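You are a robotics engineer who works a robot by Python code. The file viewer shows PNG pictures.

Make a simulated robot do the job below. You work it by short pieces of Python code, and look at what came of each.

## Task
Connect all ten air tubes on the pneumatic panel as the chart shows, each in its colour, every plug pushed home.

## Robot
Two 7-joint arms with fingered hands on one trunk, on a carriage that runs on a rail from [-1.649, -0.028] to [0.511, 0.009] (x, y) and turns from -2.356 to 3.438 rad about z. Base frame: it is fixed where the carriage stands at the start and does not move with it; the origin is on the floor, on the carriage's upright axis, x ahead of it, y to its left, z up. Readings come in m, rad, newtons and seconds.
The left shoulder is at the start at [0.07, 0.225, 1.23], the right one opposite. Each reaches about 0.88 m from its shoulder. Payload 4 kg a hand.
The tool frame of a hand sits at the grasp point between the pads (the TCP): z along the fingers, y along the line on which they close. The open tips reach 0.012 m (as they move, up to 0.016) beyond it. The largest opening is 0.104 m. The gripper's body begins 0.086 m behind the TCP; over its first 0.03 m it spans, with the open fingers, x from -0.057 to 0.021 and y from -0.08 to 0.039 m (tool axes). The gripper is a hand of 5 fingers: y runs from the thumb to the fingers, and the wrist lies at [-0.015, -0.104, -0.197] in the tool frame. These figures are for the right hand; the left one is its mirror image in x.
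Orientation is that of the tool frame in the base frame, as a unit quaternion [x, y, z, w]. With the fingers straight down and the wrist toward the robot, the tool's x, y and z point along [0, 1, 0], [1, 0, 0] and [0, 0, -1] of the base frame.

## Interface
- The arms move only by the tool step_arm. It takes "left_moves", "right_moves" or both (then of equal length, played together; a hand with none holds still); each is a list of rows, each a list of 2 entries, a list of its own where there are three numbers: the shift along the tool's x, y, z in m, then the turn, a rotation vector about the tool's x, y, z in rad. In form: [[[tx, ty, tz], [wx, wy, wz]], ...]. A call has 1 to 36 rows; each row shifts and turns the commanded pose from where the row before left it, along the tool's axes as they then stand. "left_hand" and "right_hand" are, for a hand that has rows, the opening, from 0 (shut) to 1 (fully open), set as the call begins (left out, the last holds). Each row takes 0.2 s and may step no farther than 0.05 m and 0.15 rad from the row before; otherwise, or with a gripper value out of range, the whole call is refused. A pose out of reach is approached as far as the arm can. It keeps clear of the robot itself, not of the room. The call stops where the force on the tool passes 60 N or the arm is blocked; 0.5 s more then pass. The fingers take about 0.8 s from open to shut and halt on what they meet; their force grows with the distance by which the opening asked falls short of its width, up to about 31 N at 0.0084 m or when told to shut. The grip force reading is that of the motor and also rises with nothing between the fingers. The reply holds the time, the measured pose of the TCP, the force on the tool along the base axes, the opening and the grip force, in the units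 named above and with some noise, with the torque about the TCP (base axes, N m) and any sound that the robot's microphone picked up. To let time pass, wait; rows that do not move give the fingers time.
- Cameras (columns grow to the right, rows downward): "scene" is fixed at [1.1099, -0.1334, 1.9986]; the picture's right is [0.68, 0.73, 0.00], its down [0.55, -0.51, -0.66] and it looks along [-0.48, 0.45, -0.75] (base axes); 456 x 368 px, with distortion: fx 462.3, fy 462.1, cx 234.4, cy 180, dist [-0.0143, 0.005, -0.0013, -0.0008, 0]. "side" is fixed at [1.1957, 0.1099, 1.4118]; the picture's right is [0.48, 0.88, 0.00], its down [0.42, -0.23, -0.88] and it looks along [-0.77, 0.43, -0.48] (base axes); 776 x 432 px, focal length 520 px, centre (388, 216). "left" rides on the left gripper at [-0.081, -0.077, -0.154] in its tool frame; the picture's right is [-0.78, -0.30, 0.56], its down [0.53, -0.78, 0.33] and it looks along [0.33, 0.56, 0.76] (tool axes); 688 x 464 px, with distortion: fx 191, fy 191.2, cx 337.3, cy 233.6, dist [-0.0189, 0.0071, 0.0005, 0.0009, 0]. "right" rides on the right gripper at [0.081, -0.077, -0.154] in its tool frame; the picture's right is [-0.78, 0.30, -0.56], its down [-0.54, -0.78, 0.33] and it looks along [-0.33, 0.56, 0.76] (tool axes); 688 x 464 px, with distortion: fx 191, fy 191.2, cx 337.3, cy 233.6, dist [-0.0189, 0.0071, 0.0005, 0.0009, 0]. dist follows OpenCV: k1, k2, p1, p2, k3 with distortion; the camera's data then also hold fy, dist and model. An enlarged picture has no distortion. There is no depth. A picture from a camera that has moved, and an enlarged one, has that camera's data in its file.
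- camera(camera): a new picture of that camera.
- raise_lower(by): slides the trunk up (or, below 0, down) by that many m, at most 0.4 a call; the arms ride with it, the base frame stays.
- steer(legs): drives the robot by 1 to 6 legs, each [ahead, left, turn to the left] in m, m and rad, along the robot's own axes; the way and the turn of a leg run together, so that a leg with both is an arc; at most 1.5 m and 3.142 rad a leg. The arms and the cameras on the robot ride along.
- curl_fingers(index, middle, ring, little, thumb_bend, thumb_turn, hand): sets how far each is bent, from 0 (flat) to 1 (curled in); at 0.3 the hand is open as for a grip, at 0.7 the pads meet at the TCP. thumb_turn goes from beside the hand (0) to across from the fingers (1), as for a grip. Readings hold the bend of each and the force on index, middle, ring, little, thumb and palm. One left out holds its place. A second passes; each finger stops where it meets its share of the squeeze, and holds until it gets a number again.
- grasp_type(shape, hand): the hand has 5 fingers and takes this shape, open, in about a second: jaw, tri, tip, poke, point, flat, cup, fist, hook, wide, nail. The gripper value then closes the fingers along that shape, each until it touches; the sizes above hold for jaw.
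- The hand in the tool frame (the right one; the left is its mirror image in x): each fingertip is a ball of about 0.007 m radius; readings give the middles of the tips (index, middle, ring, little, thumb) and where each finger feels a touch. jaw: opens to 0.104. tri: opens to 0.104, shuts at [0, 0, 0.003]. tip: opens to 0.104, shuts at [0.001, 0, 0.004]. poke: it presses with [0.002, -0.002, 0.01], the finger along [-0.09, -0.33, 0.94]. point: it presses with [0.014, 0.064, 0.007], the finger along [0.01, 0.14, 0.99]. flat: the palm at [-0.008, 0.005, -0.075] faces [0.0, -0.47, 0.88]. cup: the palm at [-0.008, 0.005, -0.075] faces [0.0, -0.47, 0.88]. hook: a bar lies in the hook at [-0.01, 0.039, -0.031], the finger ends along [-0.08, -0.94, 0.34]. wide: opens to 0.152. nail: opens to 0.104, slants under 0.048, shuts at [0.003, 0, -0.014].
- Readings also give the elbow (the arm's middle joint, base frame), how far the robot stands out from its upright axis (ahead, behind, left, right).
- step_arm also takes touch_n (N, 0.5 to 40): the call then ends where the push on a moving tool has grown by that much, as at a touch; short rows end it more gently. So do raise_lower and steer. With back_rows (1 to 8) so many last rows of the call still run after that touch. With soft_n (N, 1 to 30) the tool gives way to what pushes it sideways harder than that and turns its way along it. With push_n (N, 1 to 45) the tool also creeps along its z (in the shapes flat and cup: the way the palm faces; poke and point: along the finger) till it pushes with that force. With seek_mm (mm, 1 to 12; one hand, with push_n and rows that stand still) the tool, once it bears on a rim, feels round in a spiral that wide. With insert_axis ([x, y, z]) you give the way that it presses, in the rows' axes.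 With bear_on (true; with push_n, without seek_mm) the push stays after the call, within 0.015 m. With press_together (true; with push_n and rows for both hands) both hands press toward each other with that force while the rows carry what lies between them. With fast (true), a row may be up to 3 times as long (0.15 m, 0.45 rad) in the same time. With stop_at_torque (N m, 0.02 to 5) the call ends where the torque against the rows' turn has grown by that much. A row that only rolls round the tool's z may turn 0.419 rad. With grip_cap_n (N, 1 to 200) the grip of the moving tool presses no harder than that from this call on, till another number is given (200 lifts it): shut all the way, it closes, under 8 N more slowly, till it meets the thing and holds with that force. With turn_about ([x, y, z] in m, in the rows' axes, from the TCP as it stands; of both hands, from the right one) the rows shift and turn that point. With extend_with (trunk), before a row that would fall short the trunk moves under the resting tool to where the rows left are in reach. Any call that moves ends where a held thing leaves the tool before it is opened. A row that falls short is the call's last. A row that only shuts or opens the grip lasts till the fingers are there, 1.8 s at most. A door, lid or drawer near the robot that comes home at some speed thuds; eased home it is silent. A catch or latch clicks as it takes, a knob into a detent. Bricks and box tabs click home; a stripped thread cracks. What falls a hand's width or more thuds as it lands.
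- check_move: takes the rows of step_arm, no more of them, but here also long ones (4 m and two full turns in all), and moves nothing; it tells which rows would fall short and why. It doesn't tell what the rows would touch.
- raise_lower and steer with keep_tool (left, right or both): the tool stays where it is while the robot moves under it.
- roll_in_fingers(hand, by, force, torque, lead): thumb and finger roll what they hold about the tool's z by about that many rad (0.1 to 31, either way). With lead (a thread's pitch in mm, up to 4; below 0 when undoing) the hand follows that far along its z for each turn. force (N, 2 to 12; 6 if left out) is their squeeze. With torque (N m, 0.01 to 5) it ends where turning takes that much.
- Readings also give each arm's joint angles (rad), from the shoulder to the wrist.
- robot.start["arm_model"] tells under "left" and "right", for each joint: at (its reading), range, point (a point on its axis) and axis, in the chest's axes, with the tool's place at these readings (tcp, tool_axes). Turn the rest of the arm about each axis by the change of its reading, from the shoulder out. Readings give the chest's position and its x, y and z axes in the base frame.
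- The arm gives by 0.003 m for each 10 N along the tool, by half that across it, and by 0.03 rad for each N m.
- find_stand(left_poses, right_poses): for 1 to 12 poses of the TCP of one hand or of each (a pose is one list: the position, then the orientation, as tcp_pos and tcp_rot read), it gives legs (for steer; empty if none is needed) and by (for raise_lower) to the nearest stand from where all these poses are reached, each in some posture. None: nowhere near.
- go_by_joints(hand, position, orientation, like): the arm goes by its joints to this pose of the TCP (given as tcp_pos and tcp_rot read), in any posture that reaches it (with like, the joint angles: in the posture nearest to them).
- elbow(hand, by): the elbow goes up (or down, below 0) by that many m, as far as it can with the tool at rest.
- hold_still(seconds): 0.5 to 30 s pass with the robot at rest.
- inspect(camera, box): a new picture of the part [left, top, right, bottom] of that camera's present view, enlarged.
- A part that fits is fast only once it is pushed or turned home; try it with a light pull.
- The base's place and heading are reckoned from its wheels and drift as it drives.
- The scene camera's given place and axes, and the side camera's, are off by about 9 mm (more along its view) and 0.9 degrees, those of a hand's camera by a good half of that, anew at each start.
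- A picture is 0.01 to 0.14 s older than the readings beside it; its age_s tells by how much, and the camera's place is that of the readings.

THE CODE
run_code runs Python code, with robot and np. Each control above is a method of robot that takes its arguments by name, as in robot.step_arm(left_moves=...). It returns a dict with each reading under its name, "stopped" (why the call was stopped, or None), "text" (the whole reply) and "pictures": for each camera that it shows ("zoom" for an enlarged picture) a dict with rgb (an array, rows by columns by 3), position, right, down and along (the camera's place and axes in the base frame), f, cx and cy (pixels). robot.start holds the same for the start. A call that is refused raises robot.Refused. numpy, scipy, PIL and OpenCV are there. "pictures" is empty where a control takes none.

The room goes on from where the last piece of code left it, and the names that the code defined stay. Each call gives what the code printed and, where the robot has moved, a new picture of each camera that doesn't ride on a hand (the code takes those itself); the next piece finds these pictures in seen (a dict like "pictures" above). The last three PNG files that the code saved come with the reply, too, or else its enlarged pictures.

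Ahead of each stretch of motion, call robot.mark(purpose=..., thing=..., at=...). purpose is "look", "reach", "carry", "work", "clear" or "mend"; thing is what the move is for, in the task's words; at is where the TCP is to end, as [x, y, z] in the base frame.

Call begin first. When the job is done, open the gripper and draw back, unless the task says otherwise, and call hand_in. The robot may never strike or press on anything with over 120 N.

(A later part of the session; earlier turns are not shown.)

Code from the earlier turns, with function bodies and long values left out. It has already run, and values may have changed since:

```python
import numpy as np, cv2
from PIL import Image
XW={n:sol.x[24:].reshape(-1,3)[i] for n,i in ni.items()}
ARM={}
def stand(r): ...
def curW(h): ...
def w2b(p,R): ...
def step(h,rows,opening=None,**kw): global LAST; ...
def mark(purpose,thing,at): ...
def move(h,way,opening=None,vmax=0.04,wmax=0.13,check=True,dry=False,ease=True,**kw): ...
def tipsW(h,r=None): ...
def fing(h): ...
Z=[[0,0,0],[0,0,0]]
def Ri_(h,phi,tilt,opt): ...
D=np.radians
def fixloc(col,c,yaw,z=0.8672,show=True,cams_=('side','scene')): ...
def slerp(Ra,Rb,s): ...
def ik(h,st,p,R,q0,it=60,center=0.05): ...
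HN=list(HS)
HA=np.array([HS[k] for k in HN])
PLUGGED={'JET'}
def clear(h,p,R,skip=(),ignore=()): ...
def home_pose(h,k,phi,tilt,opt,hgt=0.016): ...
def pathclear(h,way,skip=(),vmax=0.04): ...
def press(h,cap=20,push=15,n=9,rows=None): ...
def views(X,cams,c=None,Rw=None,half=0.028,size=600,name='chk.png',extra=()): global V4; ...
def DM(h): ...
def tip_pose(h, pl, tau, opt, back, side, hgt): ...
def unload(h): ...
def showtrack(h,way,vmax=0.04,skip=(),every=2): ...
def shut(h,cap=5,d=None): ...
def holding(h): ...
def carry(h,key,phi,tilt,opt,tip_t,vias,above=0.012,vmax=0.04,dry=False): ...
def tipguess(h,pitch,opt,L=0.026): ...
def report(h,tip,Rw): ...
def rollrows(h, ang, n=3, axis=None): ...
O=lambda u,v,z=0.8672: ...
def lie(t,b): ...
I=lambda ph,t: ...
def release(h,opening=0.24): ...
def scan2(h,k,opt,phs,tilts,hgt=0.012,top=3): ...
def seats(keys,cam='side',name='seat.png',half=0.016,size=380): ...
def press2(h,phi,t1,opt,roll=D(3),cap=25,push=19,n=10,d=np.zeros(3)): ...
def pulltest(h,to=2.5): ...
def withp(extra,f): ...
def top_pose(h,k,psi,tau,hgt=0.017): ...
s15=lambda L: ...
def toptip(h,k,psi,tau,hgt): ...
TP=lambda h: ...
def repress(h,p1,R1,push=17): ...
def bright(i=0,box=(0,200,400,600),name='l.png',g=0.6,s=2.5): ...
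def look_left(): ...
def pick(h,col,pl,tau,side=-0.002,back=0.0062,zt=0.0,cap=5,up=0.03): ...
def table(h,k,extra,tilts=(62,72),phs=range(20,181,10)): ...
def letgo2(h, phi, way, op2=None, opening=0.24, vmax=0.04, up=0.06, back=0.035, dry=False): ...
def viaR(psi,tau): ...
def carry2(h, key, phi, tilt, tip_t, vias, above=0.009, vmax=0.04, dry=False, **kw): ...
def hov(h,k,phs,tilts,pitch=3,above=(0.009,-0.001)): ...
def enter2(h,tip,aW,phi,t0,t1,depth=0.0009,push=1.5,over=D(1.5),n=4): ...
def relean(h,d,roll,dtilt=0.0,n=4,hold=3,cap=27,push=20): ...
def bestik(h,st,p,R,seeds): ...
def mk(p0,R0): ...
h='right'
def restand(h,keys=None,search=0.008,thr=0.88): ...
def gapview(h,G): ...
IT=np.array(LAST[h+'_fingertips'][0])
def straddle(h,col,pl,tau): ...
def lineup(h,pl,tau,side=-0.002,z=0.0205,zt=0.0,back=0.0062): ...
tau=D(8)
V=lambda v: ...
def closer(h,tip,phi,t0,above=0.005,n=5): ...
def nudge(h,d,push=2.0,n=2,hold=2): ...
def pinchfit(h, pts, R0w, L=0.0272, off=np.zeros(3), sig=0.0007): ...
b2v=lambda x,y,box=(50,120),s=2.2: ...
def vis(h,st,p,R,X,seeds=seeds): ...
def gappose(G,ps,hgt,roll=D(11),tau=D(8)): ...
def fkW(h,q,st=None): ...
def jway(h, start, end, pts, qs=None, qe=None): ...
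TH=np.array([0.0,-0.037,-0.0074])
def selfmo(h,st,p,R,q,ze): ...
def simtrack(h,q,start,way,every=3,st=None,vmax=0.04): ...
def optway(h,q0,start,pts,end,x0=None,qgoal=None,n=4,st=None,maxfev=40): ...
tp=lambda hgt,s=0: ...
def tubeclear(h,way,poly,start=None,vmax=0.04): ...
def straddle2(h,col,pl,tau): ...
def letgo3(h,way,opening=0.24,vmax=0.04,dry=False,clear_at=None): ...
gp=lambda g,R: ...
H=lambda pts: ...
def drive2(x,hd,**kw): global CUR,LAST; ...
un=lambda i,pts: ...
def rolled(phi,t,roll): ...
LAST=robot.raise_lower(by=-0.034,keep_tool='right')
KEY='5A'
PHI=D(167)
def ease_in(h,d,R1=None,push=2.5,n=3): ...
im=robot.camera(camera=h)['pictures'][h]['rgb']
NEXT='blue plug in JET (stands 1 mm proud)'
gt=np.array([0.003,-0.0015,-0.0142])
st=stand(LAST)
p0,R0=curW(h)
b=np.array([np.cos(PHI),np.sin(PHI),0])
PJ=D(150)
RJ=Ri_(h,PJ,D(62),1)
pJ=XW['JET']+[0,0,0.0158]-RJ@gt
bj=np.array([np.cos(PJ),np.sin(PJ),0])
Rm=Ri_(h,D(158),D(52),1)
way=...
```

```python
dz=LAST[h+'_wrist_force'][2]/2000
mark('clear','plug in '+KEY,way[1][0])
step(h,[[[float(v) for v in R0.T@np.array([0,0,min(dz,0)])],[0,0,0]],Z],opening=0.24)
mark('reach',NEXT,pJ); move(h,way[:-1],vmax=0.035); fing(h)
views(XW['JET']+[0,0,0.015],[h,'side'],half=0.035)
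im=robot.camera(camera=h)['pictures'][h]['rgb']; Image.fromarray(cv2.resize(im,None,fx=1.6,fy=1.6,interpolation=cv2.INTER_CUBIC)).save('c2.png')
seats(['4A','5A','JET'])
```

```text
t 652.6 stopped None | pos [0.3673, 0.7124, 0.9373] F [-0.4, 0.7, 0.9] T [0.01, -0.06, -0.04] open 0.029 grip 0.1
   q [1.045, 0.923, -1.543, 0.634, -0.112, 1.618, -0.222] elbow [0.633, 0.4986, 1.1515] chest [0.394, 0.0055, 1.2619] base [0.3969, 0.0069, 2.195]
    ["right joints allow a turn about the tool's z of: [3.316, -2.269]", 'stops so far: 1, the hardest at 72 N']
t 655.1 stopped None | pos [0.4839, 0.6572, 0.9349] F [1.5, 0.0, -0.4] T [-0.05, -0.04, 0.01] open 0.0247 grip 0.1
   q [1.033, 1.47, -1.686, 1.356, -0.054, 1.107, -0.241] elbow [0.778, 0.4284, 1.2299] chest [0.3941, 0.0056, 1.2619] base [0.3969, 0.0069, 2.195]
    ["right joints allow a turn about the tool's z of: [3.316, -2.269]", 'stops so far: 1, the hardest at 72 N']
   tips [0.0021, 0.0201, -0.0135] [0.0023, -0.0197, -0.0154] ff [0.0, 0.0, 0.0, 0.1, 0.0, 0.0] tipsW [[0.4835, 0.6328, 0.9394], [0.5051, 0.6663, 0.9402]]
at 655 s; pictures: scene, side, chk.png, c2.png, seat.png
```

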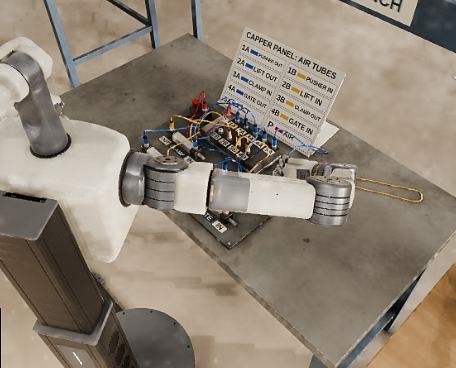

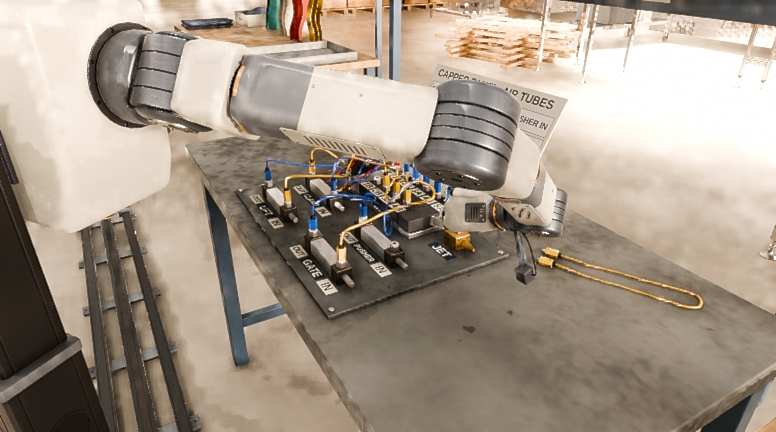

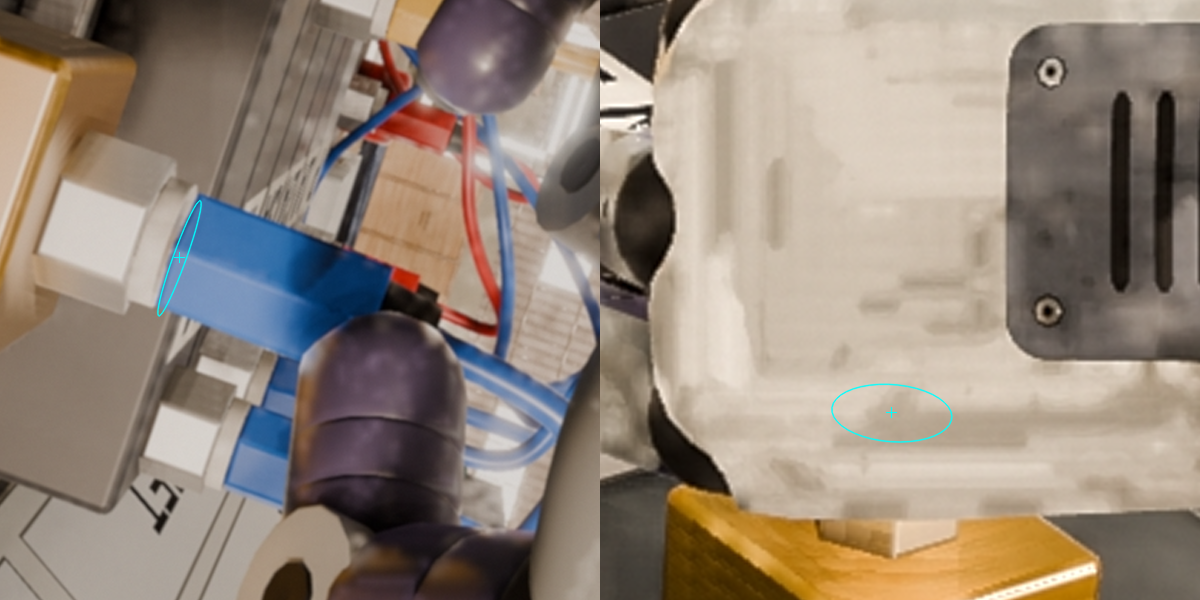

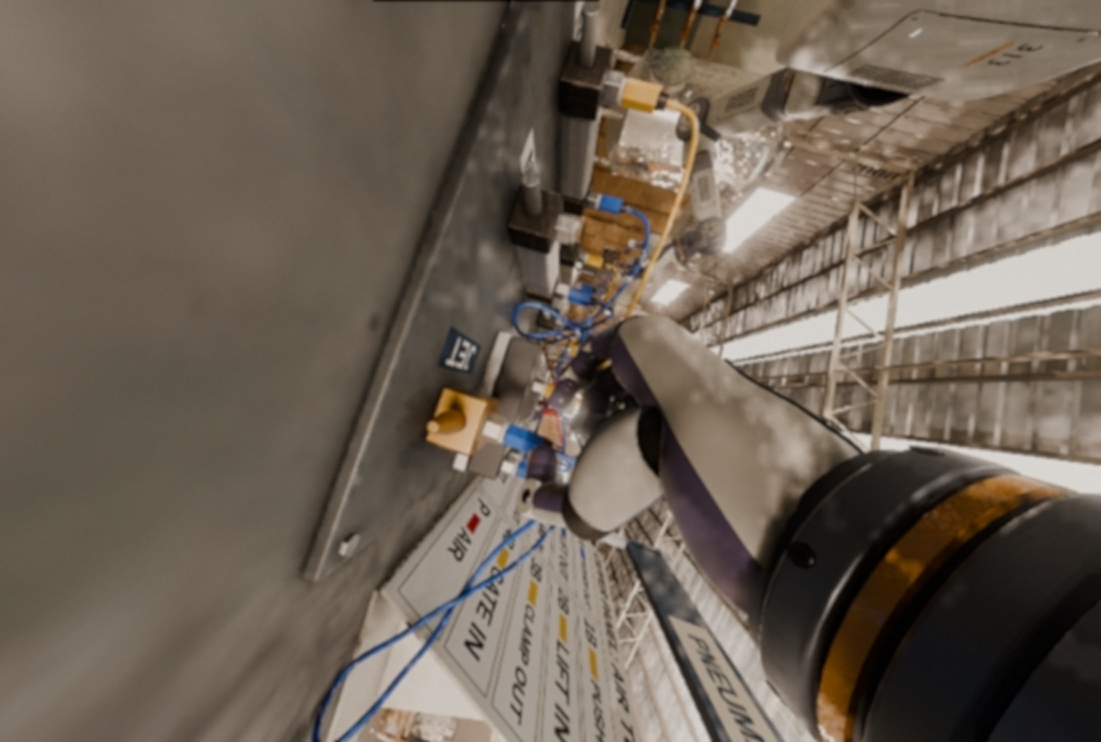

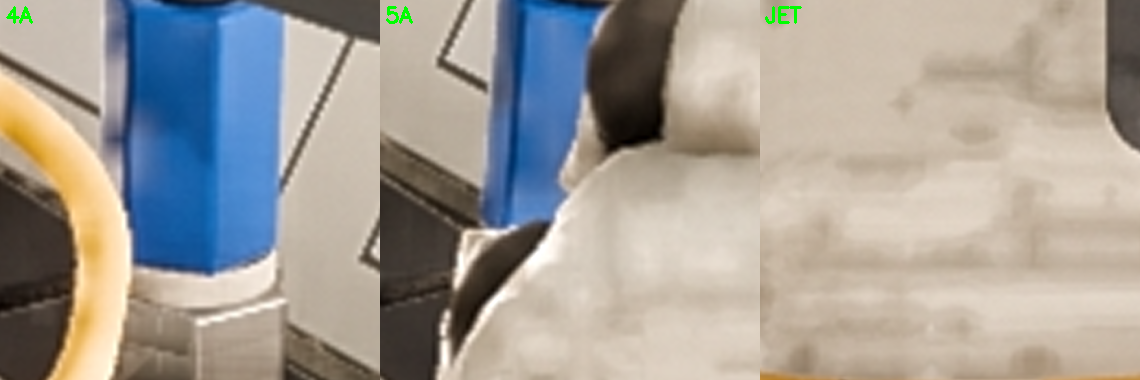

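```python
KEY='JET'
move(h,[(pJ+[0.0003,0.0003,0],RJ)],vmax=0.014); fing(h)
assert LAST['stopped'] is None and np.linalg.norm(LAST[h+'_wrist_force'])<3.5
print((tipsW(h)[[0,4]].mean(0)-XW[KEY])*1000)
mark('work','plug in JET',pJ-[0,0,0.002])
step(h,[Z],opening=0,grip_cap_n=22); fing(h); print(holding(h))
views(XW[KEY]+[0,0,0.008],[h],half=0.02)
```

```text
t 656.4 stopped None | pos [0.4591, 0.676, 0.927] F [0.2, -0.7, 1.8] T [0.02, -0.01, 0.0] open 0.0247 grip 0.1
   q [1.068, 1.379, -1.719, 1.279, -0.035, 1.096, -0.243] elbow [0.7617, 0.4455, 1.2234] chest [0.3937, 0.0063, 1.2654] base [0.3969, 0.0069, 2.195]
    ['right_touch: [-, [-0.0071, 0.0017, -0.0238], -, -, -]', "right joints allow a turn about the tool's z of: [3.316, -2.269]", 'stops so far: 1, the hardest at 72 N']
   tips [0.0021, 0.0201, -0.0135] [0.0023, -0.0197, -0.0154] ff [0.1, 0.9, 0.0, 0.0, 0.0, 0.0] tipsW [[0.4588, 0.6515, 0.9313], [0.4802, 0.6851, 0.9321]]
[ 0.61    0.458  18.7429]
t 658.0 stopped None | pos [0.4576, 0.676, 0.9261] F [-1.3, 0.1, -0.2] T [-0.04, 0.03, -0.01] open 0.01 grip 22.0
   q [1.068, 1.379, -1.719, 1.281, -0.035, 1.094, -0.243] elbow [0.7617, 0.4455, 1.2234] chest [0.3937, 0.0067, 1.2654] base [0.3969, 0.0069, 2.195]
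    ['right_touch: [[0.0033, 0.0071, -0.0128], -, -, -, [0.0036, -0.0071, -0.0175]]', "right joints allow a turn about the tool's z of: [3.316, -2.269]", 'stops so far: 1, the hardest at 72 N']
   tips [0.0028, 0.0108, -0.0146] [0.0035, -0.0118, -0.0169] ff [18.1, 0.1, 0.0, 0.0, 17.4, 0.0] tipsW [[0.4631, 0.6589, 0.9303], [0.4764, 0.6773, 0.9308]]
True
at 658 s; pictures: scene, side, chk.png
```

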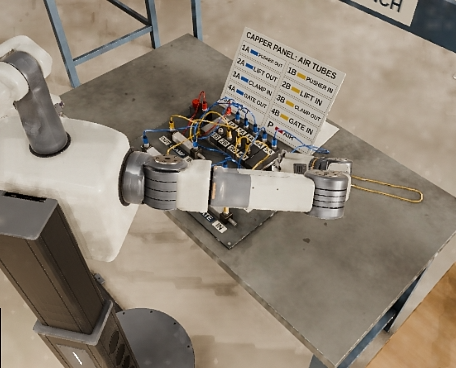

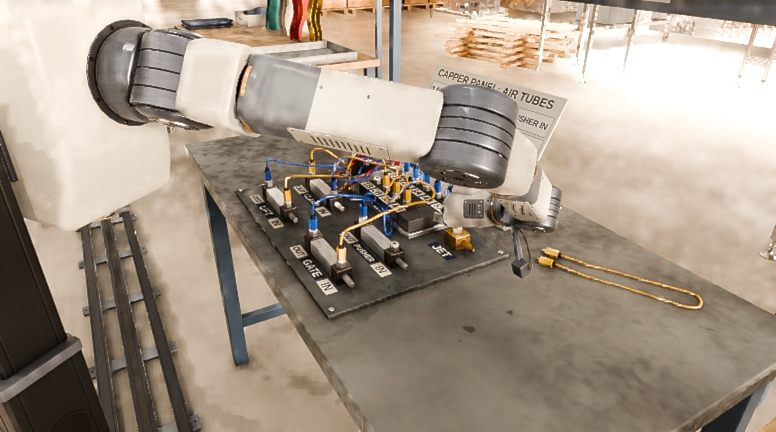

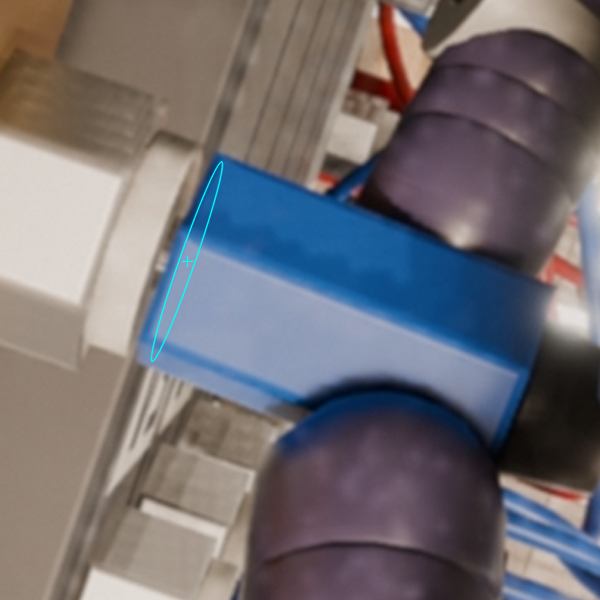

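```python
print(press(h,24,17,n=7))
views(XW[KEY]+[0,0,0.008],[h],half=0.02)
```

```text
t 659.6 stopped None | pos [0.456, 0.675, 0.9237] F [0.5, -1.5, 18.7] T [-0.18, -0.21, -0.03] open 0.0095 grip 24.0
   q [1.054, 1.365, -1.716, 1.264, -0.021, 1.1, -0.258] elbow [0.7586, 0.4496, 1.2187] chest [0.3938, 0.0029, 1.2649] base [0.3969, 0.0069, 2.195]
    ['right_touch: [[0.003, 0.0084, -0.013], -, -, -, [0.0022, -0.0053, -0.0172]]', "right joints allow a turn about the tool's z of: [3.316, -2.269]", 'stops so far: 1, the hardest at 72 N']
   tips [0.0028, 0.0108, -0.0146] [0.0004, -0.0121, -0.0173] ff [20.3, 0.0, 0.0, 0.1, 19.9, 0.1] tipsW [[0.4615, 0.6578, 0.9279], [0.474, 0.677, 0.9313]]
moved [-1.6 -1.  -2.4]
False
at 660 s; pictures: scene, side, chk.png
```

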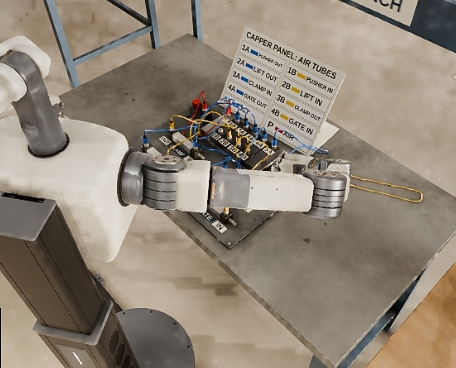

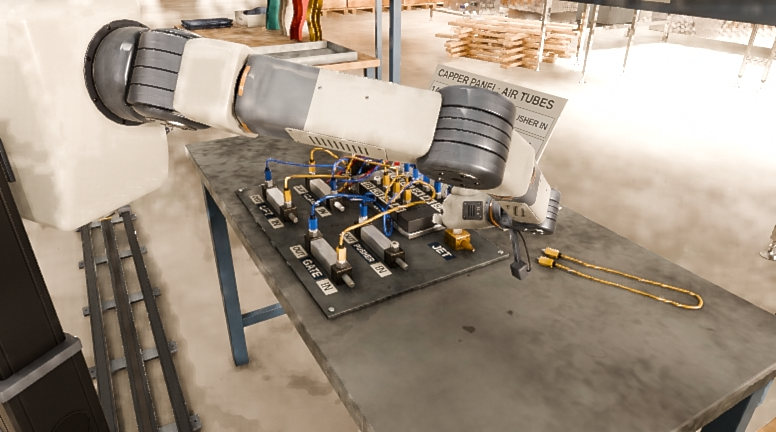

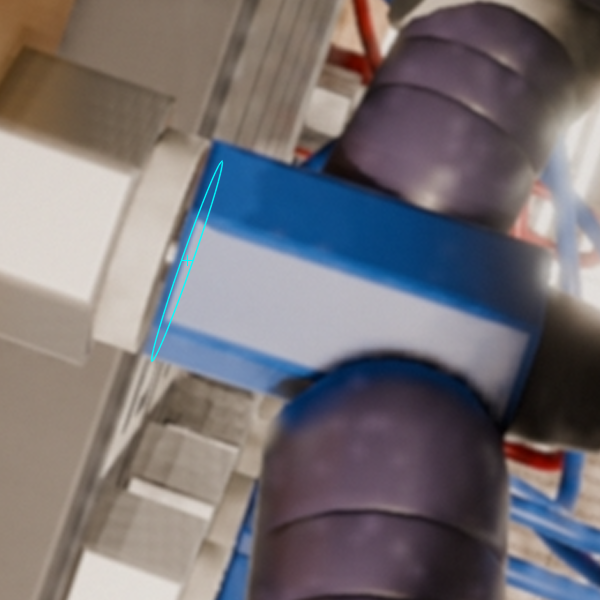

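```python
views(XW[KEY]+[0,0,0.001],[h],half=0.011,size=800)
q=V4['qs'][0]; los=XW[KEY]-q['position']; print('cam',q['position'],'los',los/np.linalg.norm(los),q['right'],q['down'])
seats(['1A','2A','3A','4A','5A'],cam='scene')
```

```text
cam [0.6442 0.6536 0.9222] los [-0.9954  0.0807 -0.0524] [-0.0382 -0.3264  0.9445] [-0.084   0.9428  0.3224]
at 660 s; pictures: chk.png, seat.png
```

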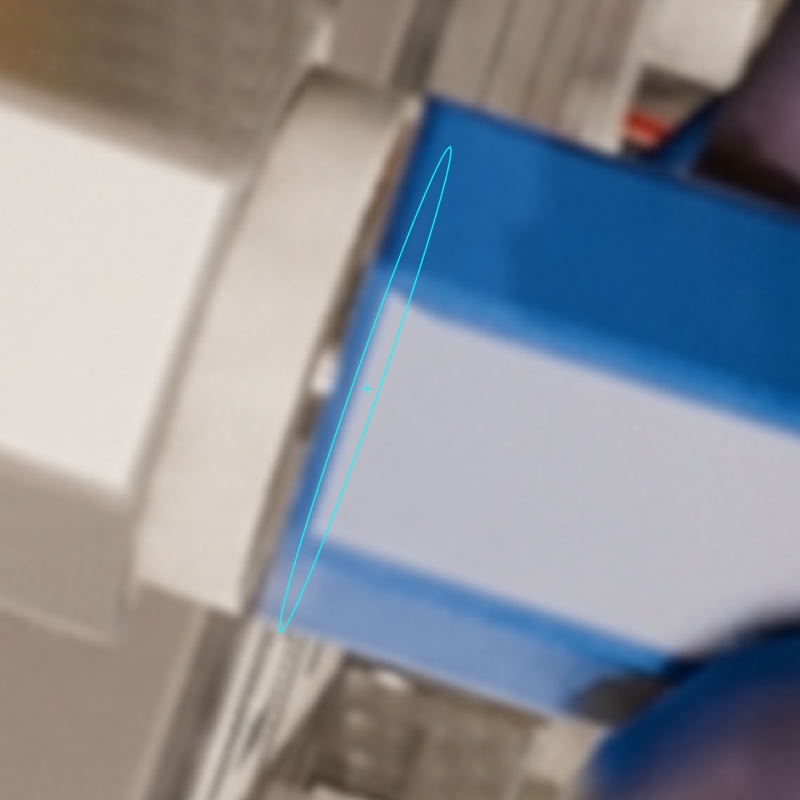

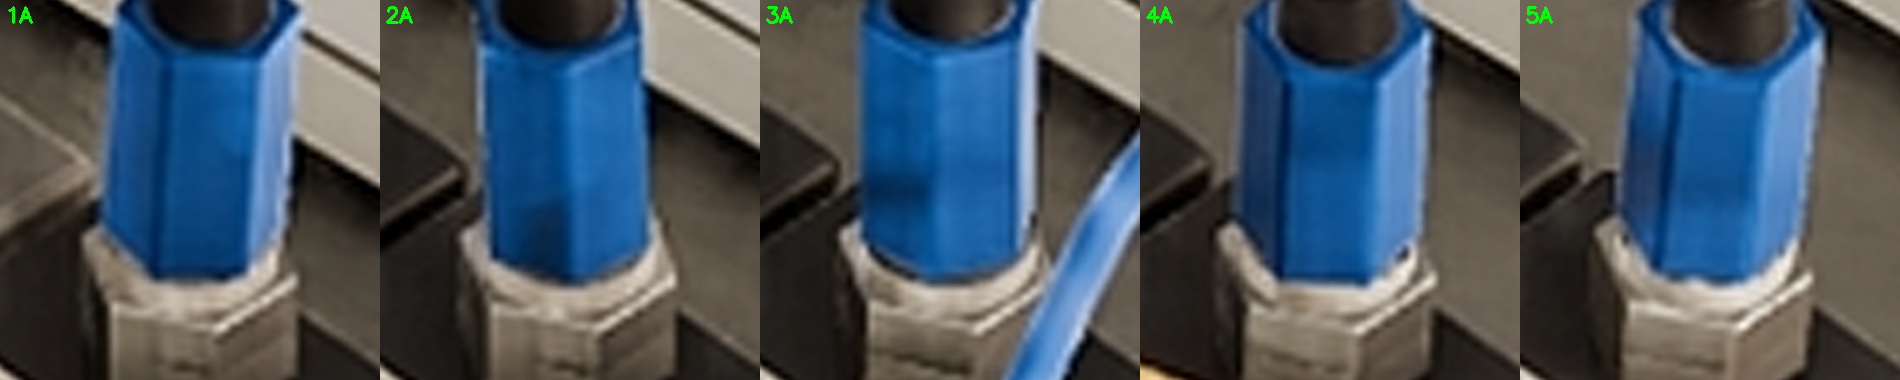

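```python
rows=relean(h,np.array([0.0013,0.0006,0]),D(1),D(0),n=3,hold=2)
print(press(h,25,18,rows=rows))
views(XW[KEY]+[0,0,0.001],[h],half=0.011,size=800)
```

```text
tilt 62.7 clear at home (0.0218, 'i_tip', 'jet')
t 660.8 stopped None | pos [0.457, 0.6762, 0.9244] F [-1.4, -0.1, 16.8] T [-0.15, -0.19, -0.06] open 0.0094 grip 25.3
   q [1.047, 1.358, -1.716, 1.244, -0.007, 1.122, -0.25] elbow [0.7539, 0.45, 1.2137] chest [0.3935, 0.0029, 1.2649] base [0.3969, 0.0069, 2.195]
    ['right_touch: [[0.0022, 0.0077, -0.0136], -, -, -, [0.003, -0.0061, -0.0172]]', "right joints allow a turn about the tool's z of: [3.316, -2.269]", 'stops so far: 1, the hardest at 72 N']
   tips [0.0028, 0.0108, -0.0146] [0.0004, -0.0121, -0.0173] ff [21.3, 0.1, 0.0, 0.0, 20.3, 0.1] tipsW [[0.4625, 0.6591, 0.9289], [0.4751, 0.6783, 0.9317]]
moved [1.  1.2 0.7]
False
at 661 s; pictures: scene, side, chk.png
```

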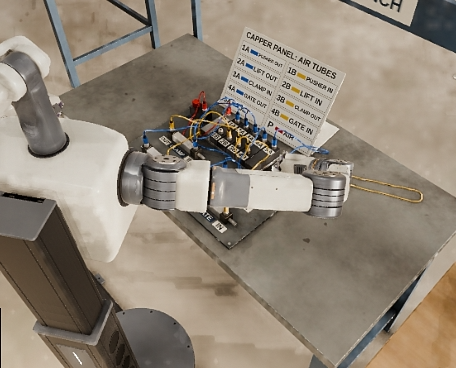

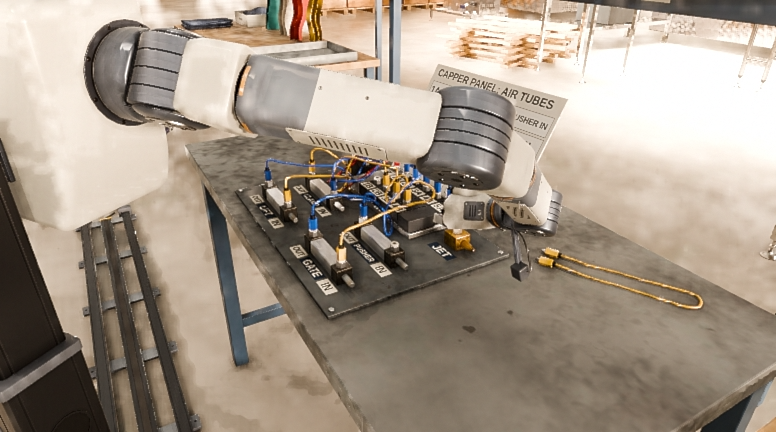

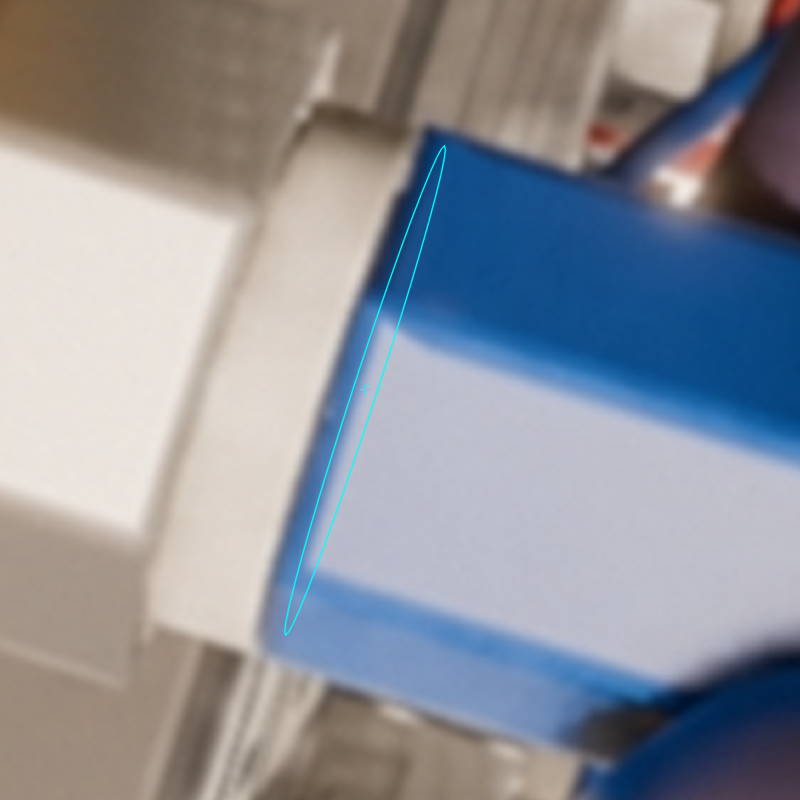

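```python
print(list(zip(HN,HA.round(3).tolist())))
y1=fixloc('yellow',np.array([0.601,0.784,0.8672]),D(213),cams_=('side',)); Image.open('chk.png').save('c1.png')
y2=fixloc('yellow',np.array([0.581,0.818,0.8672]),D(213),cams_=('side',))
views(np.array([0.62,0.81,0.87]),['side','scene'],half=0.1,size=800,name='c3.png')
```

```text
[('i_tip', [0.004, 0.008, -0.014, 0.007]), ('i_dip', [0.004, 0.022, -0.019, 0.01]), ('i_mid', [0.004, 0.029, -0.03, 0.008]), ('i_pip', [0.005, 0.036, -0.04, 0.01]), ('i_prox', [0.006, 0.031, -0.06, 0.009]), ('i_mcp', [0.008, 0.025, -0.078, 0.012]), ('t_tip', [0.002, -0.017, -0.015, 0.008]), ('t_dist', [0.002, -0.029, -0.018, 0.008]), ('t_ip', [0.001, -0.041, -0.022, 0.013]), ('t_mcp', [0.0, -0.04, -0.05, 0.011]), ('t_meta', [0.005, -0.035, -0.075, 0.018]), ('t_base', [0.003, -0.03, -0.1, 0.021]), ('m_dip', [-0.009, 0.001, -0.032, 0.01]), ('m_mid', [-0.01, 0.016, -0.032, 0.008]), ('m_pip', [-0.012, 0.032, -0.033, 0.01]), ('r_dip', [-0.027, -0.002, -0.039, 0.01]), ('r_mid', [-0.029, 0.012, -0.038, 0.008]), ('r_pip', [-0.031, 0.027, -0.038, 0.01]), ('l_dip', [-0.04, 0.0, -0.047, 0.009]), ('l_pip', [-0.047, 0.02, -0.048, 0.01]), ('l_prox', [-0.048, 0.02, -0.066, 0.008]), ('l_mcp', [-0.049, 0.02, -0.084, 0.01]), ('hypo', [-0.042, -0.01, -0.105, 0.016]), ('flange', [-0.015, -0.06, -0.14, 0.042]), ('wrist', [-0.015, -0.104, -0.197, 0.058]), ('cam', [0.085, -0.083, -0.163, 0.021]), ('stalk', [0.05, -0.08, -0.16, 0.008])]
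plug [0.6014 0.7841 0.8672 3.6567 0.0007 0.0007] yaw 209.5 err 0.00026
plug [ 0.5873  0.8118  0.8672  3.7008  0.0003 -0.0009] yaw 212.0 err 0.00044
at 661 s; pictures: c1.png, chk.png, c3.png
```

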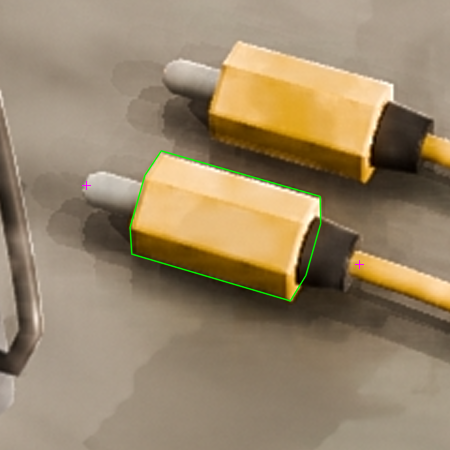

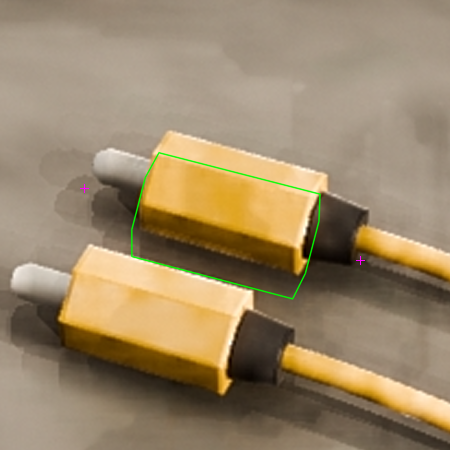

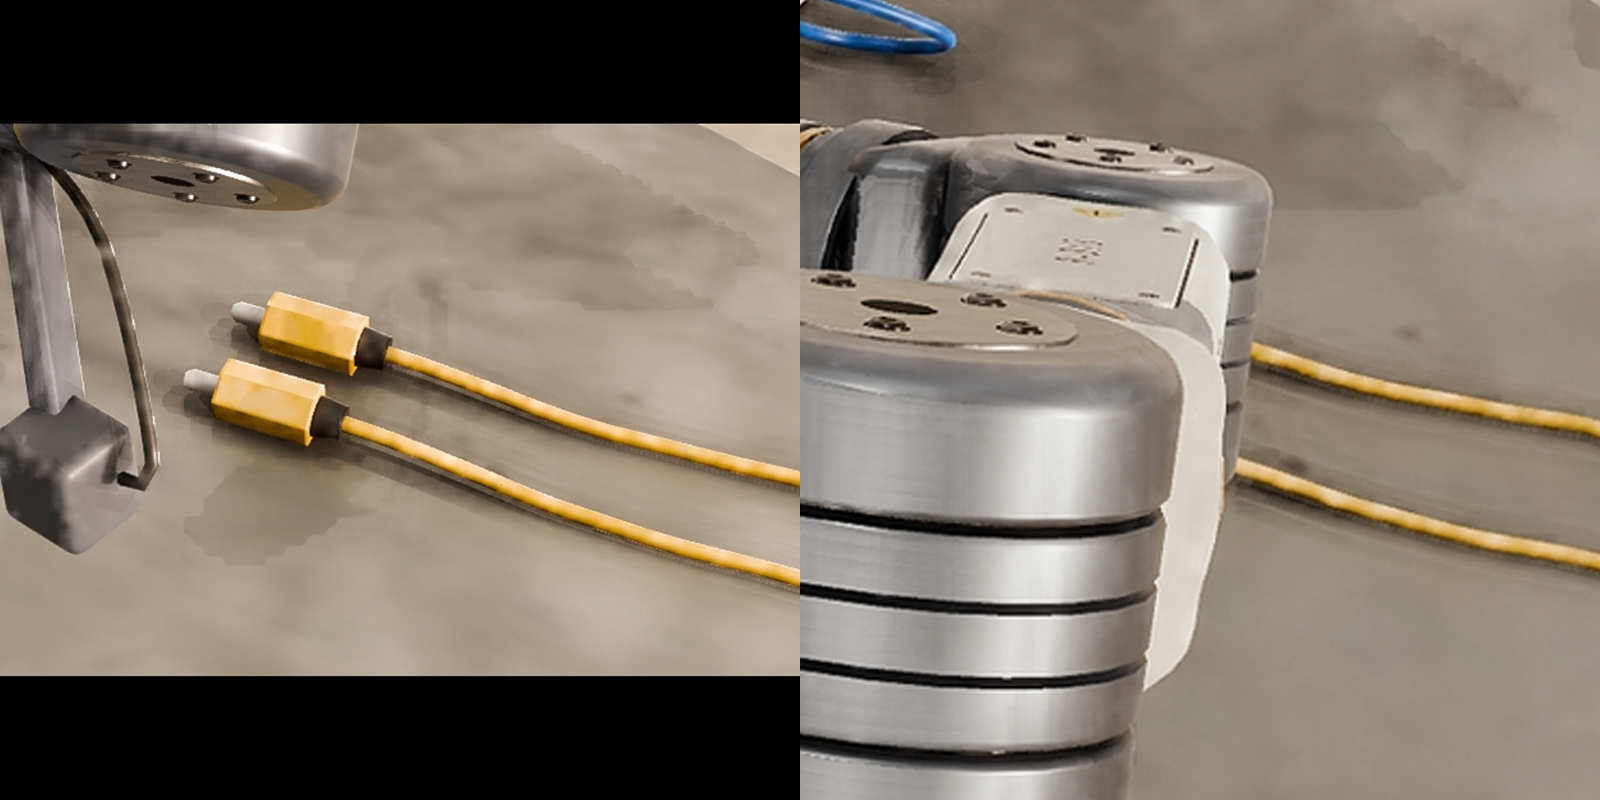

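```python
print('IT',IT,'TH',TH)
y2=np.r_[0.581,0.818,0.8672,D(211),0,0]; ps=y1[3]
a=np.array([np.cos(ps),np.sin(ps),0]); s_=np.array([np.cos(ps-np.pi/2),np.sin(ps-np.pi/2),0]); print((y2[:3]-y1[:3])@a,(y2[:3]-y1[:3])@s_)
G=np.r_[y1[:2],0.86]-0.012*a+0.0175*s_
end=gappose(G,ps,0.032,roll=D(6)); print(end[0])
p0,R0=curW(h)
way=[(p0-0.03*bj+[0,0,0.014],R0),(p0-0.065*bj+[0,0,0.055],slerp(R0,end[1],0.1)),(np.array([0.565,0.70,1.0]),slerp(R0,end[1],0.5)),(end[0]+[0,-0.01,0.05],slerp(R0,end[1],0.93)),end]
letgo3(h,way,dry=True)
```

```text
IT [-0.0002  0.0374 -0.003 ] TH [ 0.     -0.037  -0.0074]
0.001037991713878737 0.03953104033385097
[0.6211 0.7723 0.893 ]
path clear (0.0307, 'i_tip', 'jet', 0)
21 rows; check: every row is in reach
right fingertips at the last pose, as now bent (base frame): [[0.617, 0.784, 0.896], [0.636, 0.786, 0.94], [0.652, 0.793, 0.945], [0.664, 0.798, 0.949], [0.63, 0.767, 0.901]]
0 [0.469 0.668 0.931] (0.0307, 'i_tip', 'jet') [ 1.    1.41 -1.66  1.28 -0.03  1.13 -0.24] 0.0 0.87 [0.77 0.44 1.22]
2 [0.506 0.645 0.973] (0.0796, 't_ip', 'jet') [ 0.93  1.61 -1.55  1.49  0.    1.05 -0.09] 0.0 0.95 [0.81 0.4  1.26]
4 [0.526 0.647 0.987] (0.0979, 't_tip', 'jet') [ 0.85  1.7  -1.48  1.58  0.08  0.94  0.09] 0.0 0.86 [0.82 0.38 1.28]
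6 [0.541 0.663 0.995] (0.1085, 't_tip', 'jet') [ 0.78  1.75 -1.4   1.61  0.13  0.83  0.3 ] 0.0 0.82 [0.82 0.37 1.3 ]
8 [0.553 0.683 0.999] (0.1171, 'i_tip', 'jet') [ 0.71  1.76 -1.3   1.61  0.12  0.7   0.56] 0.0 0.8 [0.82 0.37 1.3 ]
10 [0.566 0.701 1.   ] (0.1238, 'i_tip', 'jet') [ 0.61  1.77 -1.18  1.6   0.05  0.58  0.87] 0.0 0.79 [0.82 0.37 1.31]
12 [0.584 0.717 0.996] (0.1301, 'i_tip', 'jet') [ 0.45  1.78 -1.02  1.57 -0.07  0.5   1.22] 0.0 0.79 [0.82 0.38 1.32]
14 [0.602 0.733 0.984] (0.1241, 't_ip', 'table') [ 0.22  1.77 -0.8   1.5  -0.25  0.46  1.63] 0.0 0.8 [0.81 0.39 1.32]
16 [0.616 0.749 0.965] (0.1101, 't_ip', 'table') [-0.13  1.74 -0.46  1.4  -0.51  0.47  2.09] 0.0 0.83 [0.79 0.41 1.31]
18 [0.621 0.765 0.936] (0.0832, 'i_tip', 'table') [-0.78  1.76  0.13  1.26 -0.63  0.5   2.43] 0.0 0.37 [0.77 0.44 1.3 ]
20 [0.621 0.772 0.893] (0.0395, 'i_tip', 'table') [-1.14  1.91  0.24  1.13 -0.23  0.46  2.3 ] 0.0 0.01 [0.73 0.47 1.3 ]
at 661 s; pictures: scene, side
```

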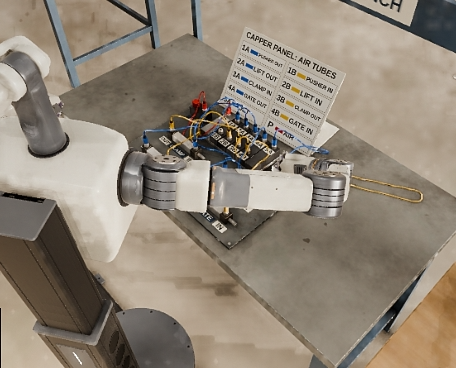

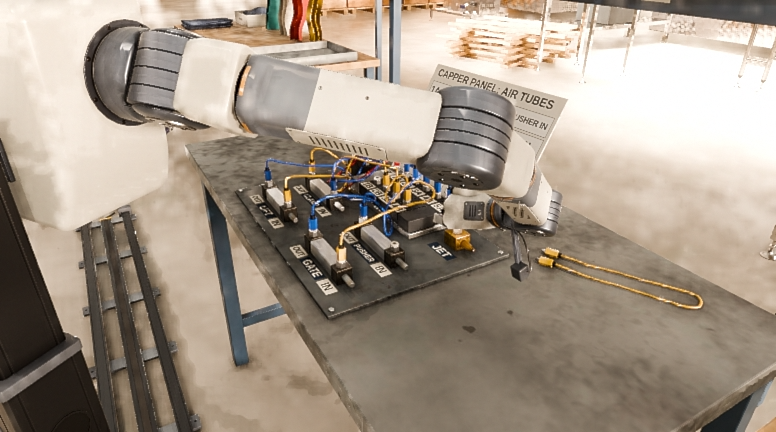

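```python
rng=ARM[h]['rng']; print(rng.round(2))
def postures(p,R,st=None,n=24,seed=0):
    st=st or stand(LAST); rs=np.random.RandomState(seed); out=[]
    for i in range(n):
        q0=rng[:,0]+(rng[:,1]-rng[:,0])*(0.15+0.7*rs.rand(7))
        q,e,m,pts=ik(h,st,*w2b(p,R),q0,it=150,center=0.05)
        if e<0.002 and not any(np.abs(q-o[0]).max()<0.35 for o in out): out.append((q,m,pts[3]))
    for q,m,el in sorted(out,key=lambda o:-o[1])[:6]: print('  ',q.round(2),round(m,2),el.round(2))
    return out
print('pick'); _=postures(*tip_pose(h,y1,tau,1,0.006,0,0.007))
print('1B'); _=postures(*home_pose(h,'1B',D(39),D(70),1,0.012))
for ph in (100,130): print('PUSHER_IN',ph); _=postures(*home_pose(h,'PUSHER_IN',D(ph),D(70),1,0.012))
```

```text
[[-1.15  2.97]
 [-0.4   2.57]
 [-2.57  2.57]
 [ 0.03  2.51]
 [-2.86  2.86]
 [-2.01  2.01]
 [-3.    3.  ]]
pick
   [ 0.2   1.09 -0.17  1.04  1.52 -0.82 -0.42] 1.01 [0.75 0.41 1.11]
   [ 0.24  0.79  0.35  1.04  1.04 -1.13 -0.53] 0.88 [0.69 0.4  1.04]
   [ 0.52  0.48  0.9   1.04  0.43 -1.4  -0.85] 0.61 [0.58 0.42 1.02]
   [ 0.76  0.36  1.26  1.04  0.02 -1.46 -1.11] 0.55 [0.52 0.45 1.04]
   [1.42 0.46 2.2  1.04 2.13 1.14 1.44] 0.37 [0.5  0.53 1.21]
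   [ 0.19  1.06 -0.09  1.04 -1.68  0.86  2.72] 0.29 [0.74 0.41 1.1 ]
1B
   [ 0.49  0.05 -0.63  1.39 -0.95 -1.52  0.  ] 0.45 [0.44 0.34 0.97]
   [ 1.55  0.12 -2.39  1.39 -2.44  1.68 -2.02] 0.18 [0.36 0.48 1.24]
   [ 0.36 -0.22 -0.26  1.39  1.85  1.24  3.  ] 0.0 [0.39 0.25 0.96]
PUSHER_IN 100
   [-0.86  0.56  0.33  2.24  1.23 -0.18 -1.99] 0.27 [0.8  0.13 1.06]
   [-0.73  0.26  0.46  2.24 -1.79  0.51  0.87] 0.27 [0.73 0.08 1.01]
   [ 0.1   1.59 -1.27  2.24 -1.3  -0.91  1.05] 0.27 [0.81 0.4  1.25]
   [-0.91  0.69  0.28  2.24  0.41 -0.06 -1.11] 0.24 [0.83 0.16 1.09]
   [-0.92  0.72  0.27  2.24 -0.11 -0.05 -0.58] 0.23 [0.83 0.17 1.1 ]
   [-0.93  0.74  0.26  2.24 -0.54 -0.06 -0.13] 0.22 [0.83 0.18 1.1 ]
PUSHER_IN 130
   [-0.07  1.68 -1.03  1.99 -2.21 -0.75  1.85] 0.52 [0.8  0.4  1.29]
   [-0.64  0.49  0.56  1.99 -1.22  1.02  0.41] 0.52 [0.77 0.16 1.02]
   [-0.5   0.3   0.67  1.99  1.75 -1.24 -2.66] 0.34 [0.71 0.14 0.98]
   [-0.98  0.98  0.39  1.99  2.68 -0.56  3.  ] 0.0 [0.85 0.25 1.15]
   [ 1.64  0.46  2.57  1.99  1.8   1.9  -1.53] 0.0 [0.49 0.53 1.27]
at 661 s; pictures: none, as the robot has not moved
```

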